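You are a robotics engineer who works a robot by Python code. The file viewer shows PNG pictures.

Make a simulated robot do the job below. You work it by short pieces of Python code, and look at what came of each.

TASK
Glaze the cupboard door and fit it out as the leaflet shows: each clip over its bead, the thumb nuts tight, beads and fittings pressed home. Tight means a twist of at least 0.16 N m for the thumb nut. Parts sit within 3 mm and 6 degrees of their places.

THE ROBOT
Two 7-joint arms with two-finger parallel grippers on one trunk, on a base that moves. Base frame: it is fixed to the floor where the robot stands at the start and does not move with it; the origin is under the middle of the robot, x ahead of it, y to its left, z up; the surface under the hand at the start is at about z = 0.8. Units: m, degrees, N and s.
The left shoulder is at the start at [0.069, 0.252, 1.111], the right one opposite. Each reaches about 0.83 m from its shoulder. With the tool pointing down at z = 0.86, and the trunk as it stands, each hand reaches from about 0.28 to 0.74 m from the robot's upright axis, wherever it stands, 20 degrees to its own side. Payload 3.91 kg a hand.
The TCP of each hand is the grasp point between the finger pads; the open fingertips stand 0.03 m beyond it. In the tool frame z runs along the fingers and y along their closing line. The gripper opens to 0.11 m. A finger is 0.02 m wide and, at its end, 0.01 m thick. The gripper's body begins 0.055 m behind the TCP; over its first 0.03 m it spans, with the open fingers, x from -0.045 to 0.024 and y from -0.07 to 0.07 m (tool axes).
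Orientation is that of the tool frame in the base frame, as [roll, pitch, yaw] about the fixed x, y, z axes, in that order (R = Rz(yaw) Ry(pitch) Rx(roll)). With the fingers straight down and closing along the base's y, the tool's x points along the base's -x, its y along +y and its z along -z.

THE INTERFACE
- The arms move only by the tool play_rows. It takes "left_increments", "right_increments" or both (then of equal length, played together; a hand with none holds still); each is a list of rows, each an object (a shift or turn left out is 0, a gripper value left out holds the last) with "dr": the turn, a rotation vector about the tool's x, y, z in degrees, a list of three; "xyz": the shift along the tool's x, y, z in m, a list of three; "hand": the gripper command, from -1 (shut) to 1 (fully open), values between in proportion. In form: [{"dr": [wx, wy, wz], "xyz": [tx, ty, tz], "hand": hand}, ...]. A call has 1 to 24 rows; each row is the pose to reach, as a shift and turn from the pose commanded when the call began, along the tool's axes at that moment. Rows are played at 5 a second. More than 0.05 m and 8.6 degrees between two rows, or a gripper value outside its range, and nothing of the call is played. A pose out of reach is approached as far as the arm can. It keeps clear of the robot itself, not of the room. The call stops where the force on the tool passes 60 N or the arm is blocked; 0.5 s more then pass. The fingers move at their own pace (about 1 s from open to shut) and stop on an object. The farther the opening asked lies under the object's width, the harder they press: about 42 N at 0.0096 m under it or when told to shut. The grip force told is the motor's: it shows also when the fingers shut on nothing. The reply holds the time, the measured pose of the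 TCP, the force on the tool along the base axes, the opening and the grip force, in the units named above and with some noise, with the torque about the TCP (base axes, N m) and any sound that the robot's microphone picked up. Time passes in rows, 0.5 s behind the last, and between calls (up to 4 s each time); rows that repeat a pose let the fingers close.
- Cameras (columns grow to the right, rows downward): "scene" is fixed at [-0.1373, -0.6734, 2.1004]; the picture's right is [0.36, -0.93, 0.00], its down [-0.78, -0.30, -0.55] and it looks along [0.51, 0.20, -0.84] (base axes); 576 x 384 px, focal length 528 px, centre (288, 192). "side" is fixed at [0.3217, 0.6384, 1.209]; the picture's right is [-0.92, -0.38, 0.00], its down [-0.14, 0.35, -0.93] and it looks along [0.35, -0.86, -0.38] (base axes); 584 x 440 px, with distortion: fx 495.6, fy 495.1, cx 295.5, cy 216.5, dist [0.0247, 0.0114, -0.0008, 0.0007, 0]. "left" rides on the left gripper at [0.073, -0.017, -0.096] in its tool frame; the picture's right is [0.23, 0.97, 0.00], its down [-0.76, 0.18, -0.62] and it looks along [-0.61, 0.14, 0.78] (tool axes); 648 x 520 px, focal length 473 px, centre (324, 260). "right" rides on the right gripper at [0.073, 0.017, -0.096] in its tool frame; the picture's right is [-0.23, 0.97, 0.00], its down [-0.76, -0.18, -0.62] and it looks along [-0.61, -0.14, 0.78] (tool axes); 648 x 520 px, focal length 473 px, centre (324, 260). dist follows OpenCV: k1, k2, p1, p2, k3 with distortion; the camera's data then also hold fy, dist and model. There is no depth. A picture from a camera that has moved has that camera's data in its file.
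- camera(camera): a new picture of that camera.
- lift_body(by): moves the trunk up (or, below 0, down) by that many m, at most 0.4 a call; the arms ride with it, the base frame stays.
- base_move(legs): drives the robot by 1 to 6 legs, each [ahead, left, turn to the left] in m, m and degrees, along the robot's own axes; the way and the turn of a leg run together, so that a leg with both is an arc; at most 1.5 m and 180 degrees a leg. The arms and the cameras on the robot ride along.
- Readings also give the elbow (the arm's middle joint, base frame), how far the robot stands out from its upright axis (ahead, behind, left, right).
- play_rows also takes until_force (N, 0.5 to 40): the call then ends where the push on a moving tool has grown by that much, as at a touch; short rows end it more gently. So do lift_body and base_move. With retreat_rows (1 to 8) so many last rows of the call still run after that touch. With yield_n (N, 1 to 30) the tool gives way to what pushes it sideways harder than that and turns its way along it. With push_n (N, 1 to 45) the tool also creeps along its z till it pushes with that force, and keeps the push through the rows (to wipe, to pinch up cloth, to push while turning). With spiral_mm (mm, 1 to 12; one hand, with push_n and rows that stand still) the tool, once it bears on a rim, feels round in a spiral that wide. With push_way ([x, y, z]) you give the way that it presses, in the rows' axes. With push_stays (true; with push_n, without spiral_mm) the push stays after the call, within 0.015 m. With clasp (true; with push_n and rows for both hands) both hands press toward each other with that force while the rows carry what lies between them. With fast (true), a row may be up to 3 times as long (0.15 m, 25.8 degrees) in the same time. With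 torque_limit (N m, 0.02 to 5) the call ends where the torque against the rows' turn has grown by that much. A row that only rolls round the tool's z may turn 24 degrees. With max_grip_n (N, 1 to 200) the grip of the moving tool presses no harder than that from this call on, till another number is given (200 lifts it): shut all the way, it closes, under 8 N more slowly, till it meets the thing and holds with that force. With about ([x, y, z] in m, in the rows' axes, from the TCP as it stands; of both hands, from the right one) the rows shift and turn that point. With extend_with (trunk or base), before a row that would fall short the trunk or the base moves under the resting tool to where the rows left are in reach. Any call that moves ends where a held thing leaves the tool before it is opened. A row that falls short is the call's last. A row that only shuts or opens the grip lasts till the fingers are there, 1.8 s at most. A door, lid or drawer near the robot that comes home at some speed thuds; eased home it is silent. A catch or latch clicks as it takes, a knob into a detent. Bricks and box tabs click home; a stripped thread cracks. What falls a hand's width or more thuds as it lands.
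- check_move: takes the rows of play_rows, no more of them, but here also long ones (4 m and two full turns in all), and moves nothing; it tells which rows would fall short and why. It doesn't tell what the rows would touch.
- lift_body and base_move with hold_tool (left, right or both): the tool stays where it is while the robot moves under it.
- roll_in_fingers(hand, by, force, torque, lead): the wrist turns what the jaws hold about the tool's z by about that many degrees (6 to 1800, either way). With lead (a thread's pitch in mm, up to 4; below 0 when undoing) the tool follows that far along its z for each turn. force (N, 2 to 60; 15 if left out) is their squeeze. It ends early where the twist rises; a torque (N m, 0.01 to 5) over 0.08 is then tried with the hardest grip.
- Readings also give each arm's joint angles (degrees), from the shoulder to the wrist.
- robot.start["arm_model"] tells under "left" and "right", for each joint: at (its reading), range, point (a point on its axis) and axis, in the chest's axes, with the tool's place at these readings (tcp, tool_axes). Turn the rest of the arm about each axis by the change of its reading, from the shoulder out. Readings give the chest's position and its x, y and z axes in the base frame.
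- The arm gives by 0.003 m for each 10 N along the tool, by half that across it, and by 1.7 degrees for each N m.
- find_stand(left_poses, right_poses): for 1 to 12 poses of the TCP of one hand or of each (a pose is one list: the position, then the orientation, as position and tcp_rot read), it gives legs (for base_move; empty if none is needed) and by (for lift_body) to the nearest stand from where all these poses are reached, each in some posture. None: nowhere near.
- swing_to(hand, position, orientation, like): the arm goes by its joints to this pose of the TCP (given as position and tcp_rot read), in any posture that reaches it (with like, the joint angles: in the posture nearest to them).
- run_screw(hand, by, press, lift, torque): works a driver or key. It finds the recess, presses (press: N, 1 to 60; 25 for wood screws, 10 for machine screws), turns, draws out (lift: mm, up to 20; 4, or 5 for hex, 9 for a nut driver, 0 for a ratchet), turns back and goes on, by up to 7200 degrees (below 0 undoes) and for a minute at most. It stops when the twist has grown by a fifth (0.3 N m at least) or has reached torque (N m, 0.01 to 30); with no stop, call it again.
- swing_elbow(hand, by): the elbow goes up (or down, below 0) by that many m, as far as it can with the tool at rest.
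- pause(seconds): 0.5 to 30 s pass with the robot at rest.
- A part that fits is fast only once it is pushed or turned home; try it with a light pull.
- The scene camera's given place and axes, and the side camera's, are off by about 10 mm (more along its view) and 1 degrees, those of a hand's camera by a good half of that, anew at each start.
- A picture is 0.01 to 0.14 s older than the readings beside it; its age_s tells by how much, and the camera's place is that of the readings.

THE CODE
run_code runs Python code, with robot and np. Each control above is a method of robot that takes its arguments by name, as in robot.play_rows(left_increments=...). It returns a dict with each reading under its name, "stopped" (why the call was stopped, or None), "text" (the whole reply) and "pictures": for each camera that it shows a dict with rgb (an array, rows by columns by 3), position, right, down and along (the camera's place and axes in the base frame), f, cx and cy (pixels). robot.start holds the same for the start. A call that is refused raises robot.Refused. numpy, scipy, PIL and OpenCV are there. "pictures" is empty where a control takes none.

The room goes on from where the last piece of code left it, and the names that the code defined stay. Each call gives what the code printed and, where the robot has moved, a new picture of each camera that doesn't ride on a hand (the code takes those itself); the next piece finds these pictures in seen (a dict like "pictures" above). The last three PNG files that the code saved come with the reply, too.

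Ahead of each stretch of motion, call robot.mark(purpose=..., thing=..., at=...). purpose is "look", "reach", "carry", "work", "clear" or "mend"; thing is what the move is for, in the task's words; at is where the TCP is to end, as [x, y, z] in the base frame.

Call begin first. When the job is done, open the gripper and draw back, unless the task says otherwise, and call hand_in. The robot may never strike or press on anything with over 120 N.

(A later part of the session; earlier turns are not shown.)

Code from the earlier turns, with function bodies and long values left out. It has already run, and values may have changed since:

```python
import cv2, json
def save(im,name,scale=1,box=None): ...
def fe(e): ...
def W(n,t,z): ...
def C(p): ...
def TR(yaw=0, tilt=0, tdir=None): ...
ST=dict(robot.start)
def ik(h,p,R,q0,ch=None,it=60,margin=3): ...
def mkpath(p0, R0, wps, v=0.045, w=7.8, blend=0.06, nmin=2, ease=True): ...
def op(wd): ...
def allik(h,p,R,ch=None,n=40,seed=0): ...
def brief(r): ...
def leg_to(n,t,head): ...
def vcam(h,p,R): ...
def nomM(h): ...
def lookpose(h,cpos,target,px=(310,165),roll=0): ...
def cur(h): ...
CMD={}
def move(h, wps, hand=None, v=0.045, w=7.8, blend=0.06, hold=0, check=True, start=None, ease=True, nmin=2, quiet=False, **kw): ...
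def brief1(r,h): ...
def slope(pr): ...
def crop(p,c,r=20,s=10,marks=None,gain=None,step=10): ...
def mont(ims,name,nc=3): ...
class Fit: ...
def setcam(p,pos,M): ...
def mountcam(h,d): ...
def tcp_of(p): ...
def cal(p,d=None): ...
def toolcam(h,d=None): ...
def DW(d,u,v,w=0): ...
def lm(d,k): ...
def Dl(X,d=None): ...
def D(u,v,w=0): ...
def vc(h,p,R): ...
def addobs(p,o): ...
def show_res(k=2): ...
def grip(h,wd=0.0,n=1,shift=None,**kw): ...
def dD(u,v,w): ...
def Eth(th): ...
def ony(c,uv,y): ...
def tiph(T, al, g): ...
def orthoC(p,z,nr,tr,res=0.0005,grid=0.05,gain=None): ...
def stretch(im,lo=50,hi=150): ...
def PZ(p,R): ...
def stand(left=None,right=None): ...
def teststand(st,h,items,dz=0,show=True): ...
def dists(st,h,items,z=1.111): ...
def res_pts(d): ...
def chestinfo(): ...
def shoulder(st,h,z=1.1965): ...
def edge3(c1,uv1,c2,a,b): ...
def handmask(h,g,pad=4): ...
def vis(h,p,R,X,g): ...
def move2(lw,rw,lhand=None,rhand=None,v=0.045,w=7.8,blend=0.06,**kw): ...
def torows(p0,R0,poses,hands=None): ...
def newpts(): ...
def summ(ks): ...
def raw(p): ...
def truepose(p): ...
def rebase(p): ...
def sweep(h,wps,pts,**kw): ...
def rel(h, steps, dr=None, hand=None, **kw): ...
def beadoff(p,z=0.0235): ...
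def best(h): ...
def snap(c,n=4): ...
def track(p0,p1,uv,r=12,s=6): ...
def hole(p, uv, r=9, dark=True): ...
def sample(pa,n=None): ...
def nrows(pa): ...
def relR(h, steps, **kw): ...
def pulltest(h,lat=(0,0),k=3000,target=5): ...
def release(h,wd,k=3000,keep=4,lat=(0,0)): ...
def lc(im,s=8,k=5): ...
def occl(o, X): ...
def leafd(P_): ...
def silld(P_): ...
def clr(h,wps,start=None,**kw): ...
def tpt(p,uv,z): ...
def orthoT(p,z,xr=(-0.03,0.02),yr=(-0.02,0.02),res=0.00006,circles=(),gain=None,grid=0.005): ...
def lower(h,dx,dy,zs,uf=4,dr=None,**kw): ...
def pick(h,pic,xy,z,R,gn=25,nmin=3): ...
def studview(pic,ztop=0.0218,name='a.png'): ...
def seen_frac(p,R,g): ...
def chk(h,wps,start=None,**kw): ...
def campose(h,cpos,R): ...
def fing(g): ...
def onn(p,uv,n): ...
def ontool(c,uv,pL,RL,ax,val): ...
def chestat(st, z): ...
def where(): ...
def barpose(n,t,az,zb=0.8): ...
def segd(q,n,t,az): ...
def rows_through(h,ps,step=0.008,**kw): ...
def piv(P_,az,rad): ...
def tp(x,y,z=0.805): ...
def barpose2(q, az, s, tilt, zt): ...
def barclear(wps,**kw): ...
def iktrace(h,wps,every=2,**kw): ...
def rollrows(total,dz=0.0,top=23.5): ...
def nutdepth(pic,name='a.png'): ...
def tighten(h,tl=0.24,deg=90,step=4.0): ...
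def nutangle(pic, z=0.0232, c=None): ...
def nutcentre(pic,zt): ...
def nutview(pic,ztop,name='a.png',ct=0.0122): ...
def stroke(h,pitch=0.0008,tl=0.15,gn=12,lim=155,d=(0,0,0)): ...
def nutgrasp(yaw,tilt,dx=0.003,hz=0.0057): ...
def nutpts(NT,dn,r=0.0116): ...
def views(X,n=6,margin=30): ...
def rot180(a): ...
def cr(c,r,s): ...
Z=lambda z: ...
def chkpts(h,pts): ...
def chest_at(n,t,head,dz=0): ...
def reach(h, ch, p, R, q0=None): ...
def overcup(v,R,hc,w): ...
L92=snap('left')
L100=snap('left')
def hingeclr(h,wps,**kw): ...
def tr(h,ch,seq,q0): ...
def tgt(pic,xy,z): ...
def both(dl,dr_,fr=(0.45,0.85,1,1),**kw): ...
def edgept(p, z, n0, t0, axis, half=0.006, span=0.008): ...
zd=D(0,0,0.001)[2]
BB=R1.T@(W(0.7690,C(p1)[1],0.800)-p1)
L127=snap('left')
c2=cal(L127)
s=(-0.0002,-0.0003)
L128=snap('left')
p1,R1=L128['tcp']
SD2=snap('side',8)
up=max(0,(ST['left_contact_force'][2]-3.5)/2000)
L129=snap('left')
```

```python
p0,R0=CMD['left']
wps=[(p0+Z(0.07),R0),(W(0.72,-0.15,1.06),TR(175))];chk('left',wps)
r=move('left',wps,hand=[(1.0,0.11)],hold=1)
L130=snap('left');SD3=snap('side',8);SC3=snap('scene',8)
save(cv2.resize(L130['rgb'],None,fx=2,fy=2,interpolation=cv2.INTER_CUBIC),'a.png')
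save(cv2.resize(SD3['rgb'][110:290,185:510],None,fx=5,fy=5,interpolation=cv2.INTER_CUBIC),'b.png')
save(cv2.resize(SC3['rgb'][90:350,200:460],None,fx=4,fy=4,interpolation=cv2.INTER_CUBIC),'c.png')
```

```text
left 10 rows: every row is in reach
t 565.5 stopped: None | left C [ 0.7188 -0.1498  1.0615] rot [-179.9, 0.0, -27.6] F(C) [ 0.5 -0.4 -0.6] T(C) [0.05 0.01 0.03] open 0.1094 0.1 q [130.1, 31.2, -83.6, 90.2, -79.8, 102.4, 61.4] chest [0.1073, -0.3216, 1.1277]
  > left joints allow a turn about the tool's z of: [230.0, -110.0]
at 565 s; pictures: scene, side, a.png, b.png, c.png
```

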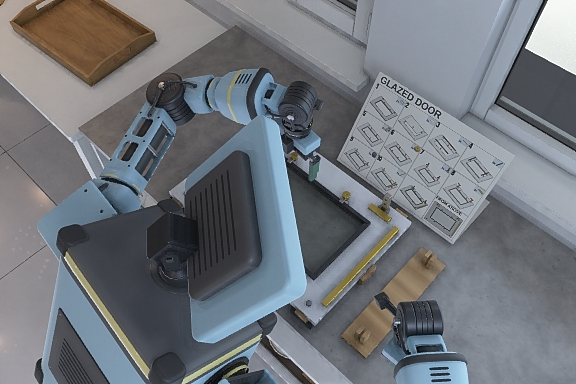

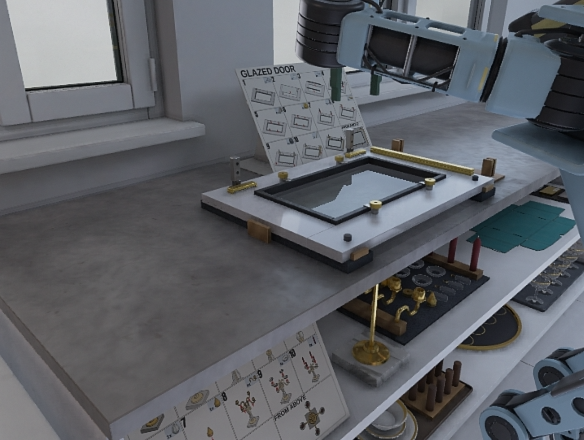

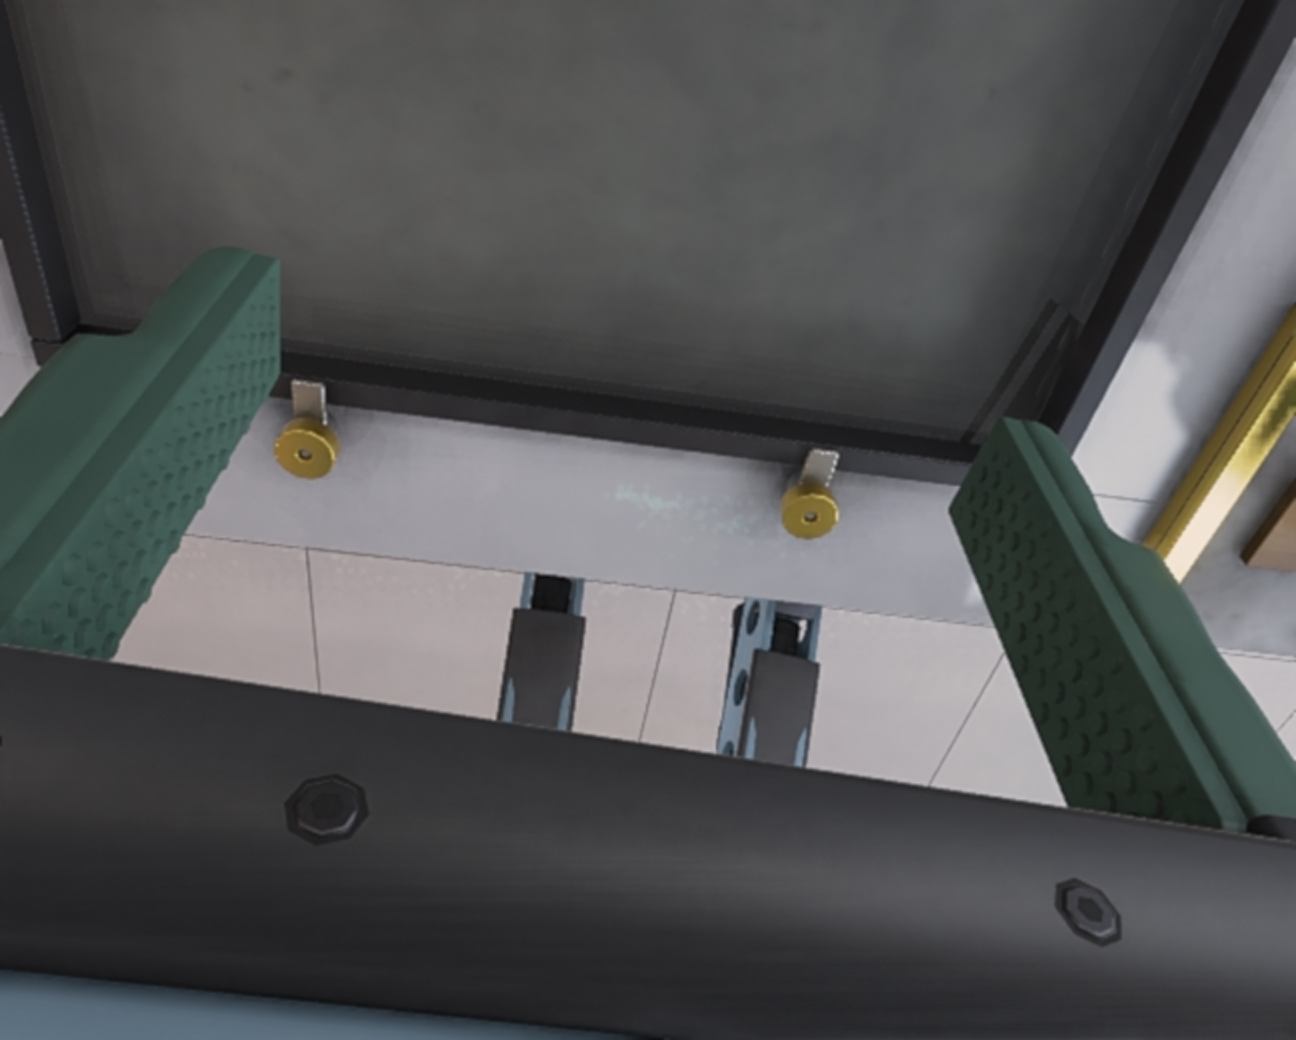

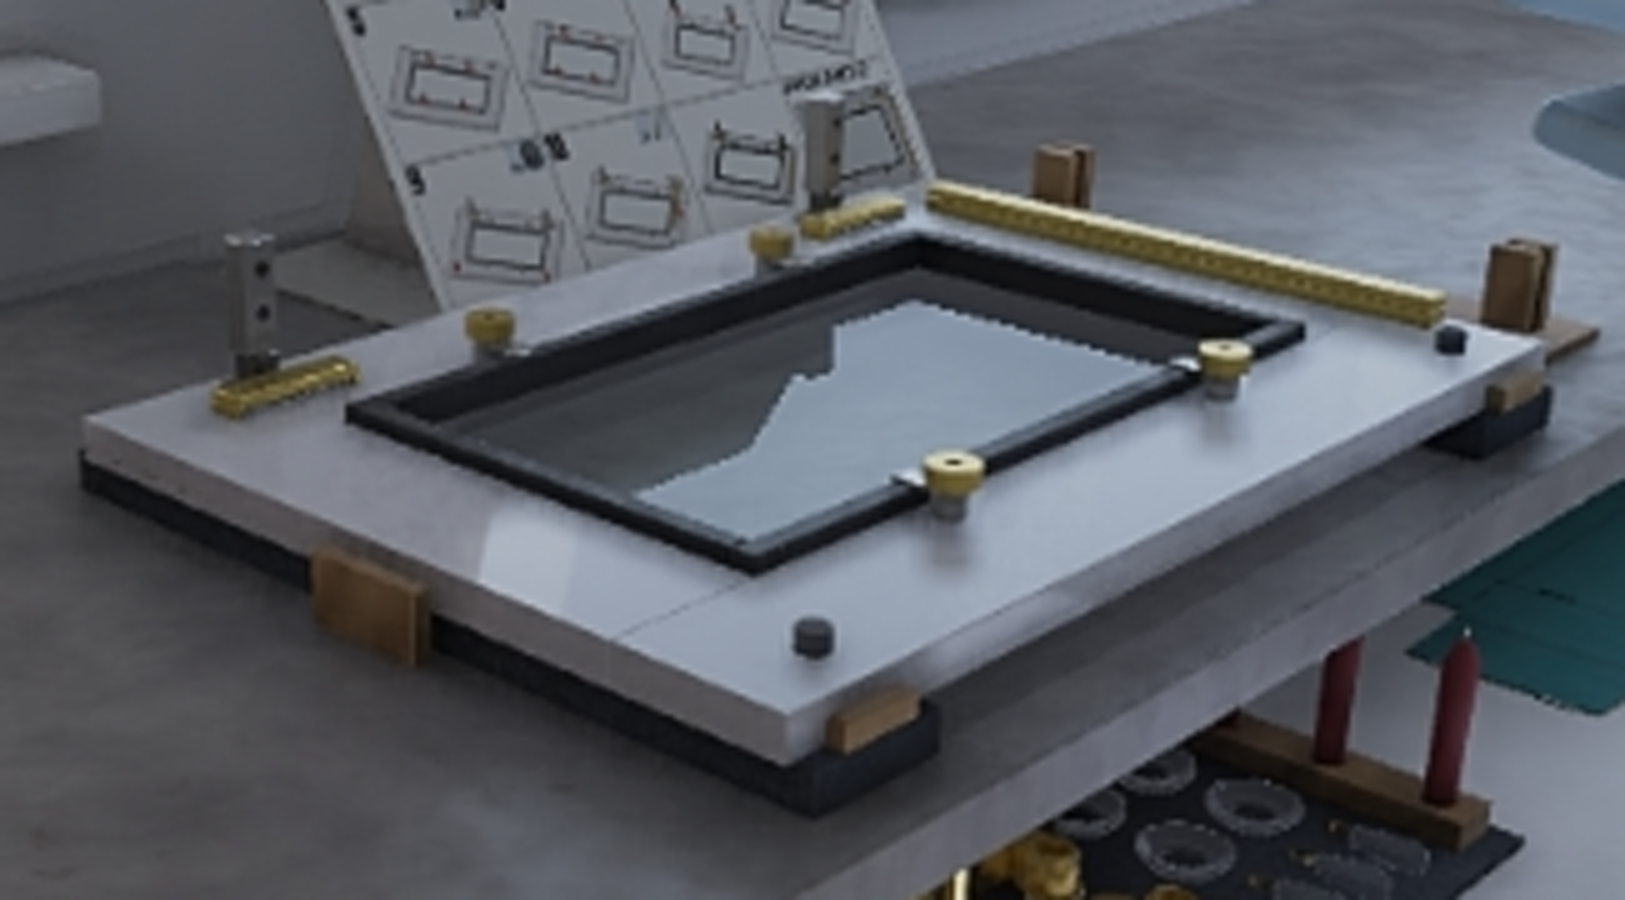

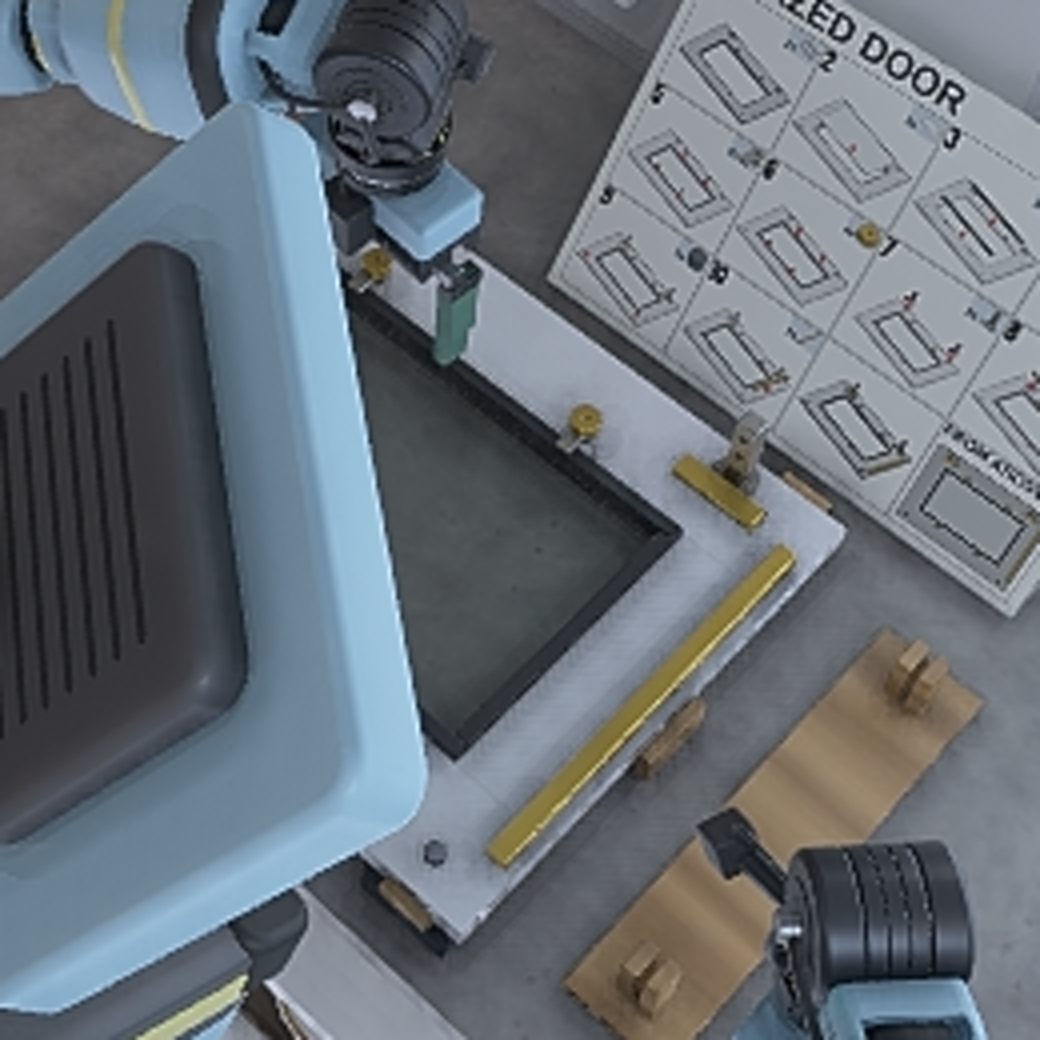

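```python
zc=D(0,0,0.0128)[2]
ims=[orthoC(cal(L130),zc,(0.555,0.61),(t_-0.025,t_+0.025),res=0.00013,grid=0.01) for t_ in(-0.040,-0.241)]
ims+=[orthoC(cal(L92),zc,(0.795,0.85),(-0.065,-0.015),res=0.00013,grid=0.01),orthoC(cal(L100),zc,(0.795,0.85),(-0.265,-0.215),res=0.00013,grid=0.01)]
mont(ims,'a.png',4)
save(orthoC(cal(SD3),D(0,0,0.0085)[2],(0.48,0.92),(-0.44,0.16),res=0.0005,grid=0.05),'b.png')
print(ST['left_opening'],ST['right_opening'],ST['left_contact_force'],ST['right_contact_force'],C(best('left')[0]),C(best('right')[0]))
```

```text
0.1094 0.0339 [0.3, -0.6, -0.6] [0.0, -1.0, 0.8] [ 0.7192 -0.1497  1.0615] [ 0.5398 -0.6196  0.9847]
at 565 s; pictures: a.png, b.png
```

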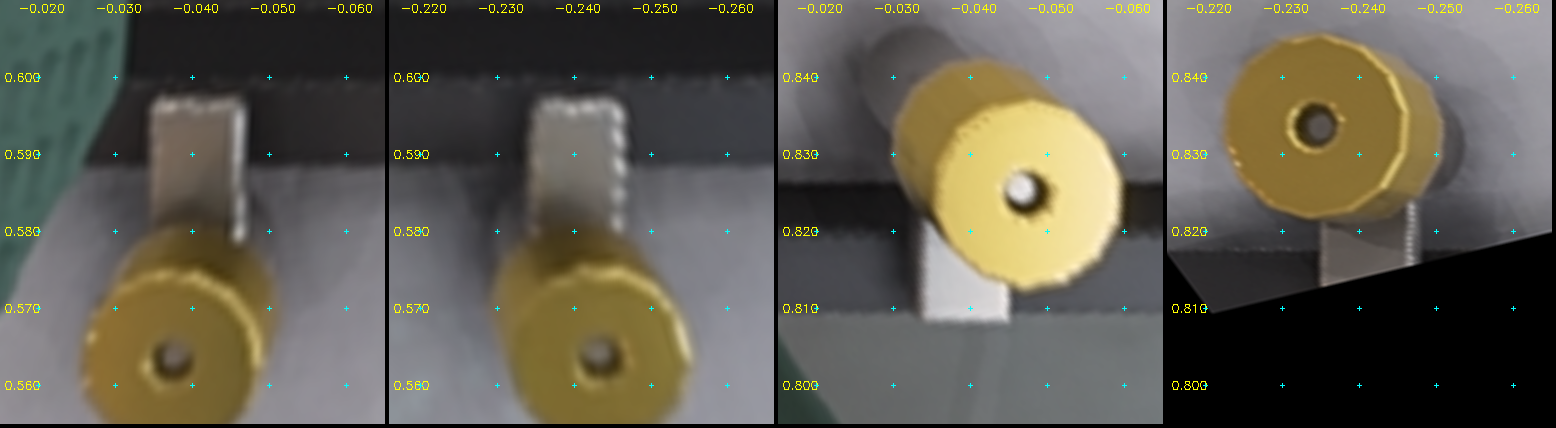

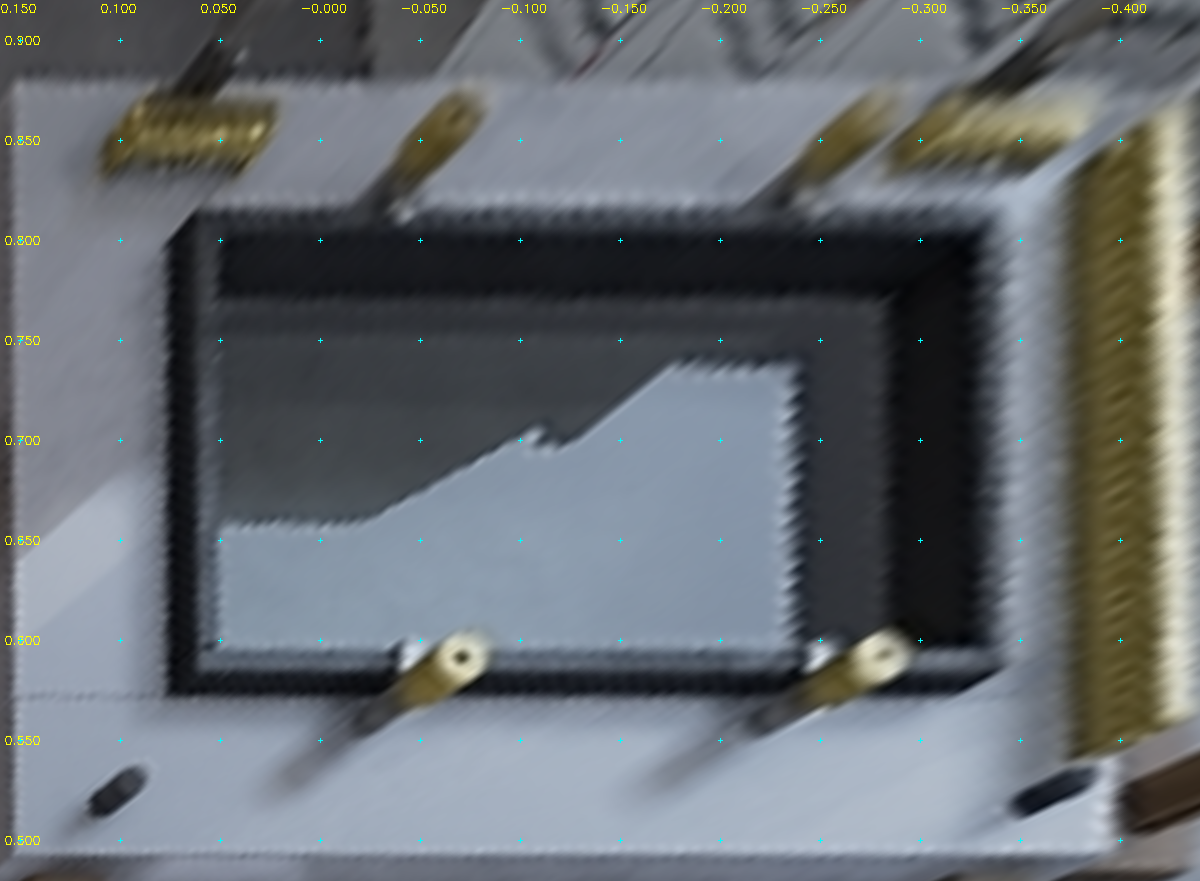

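Request:
hand_in()

```text
Handed in.
```

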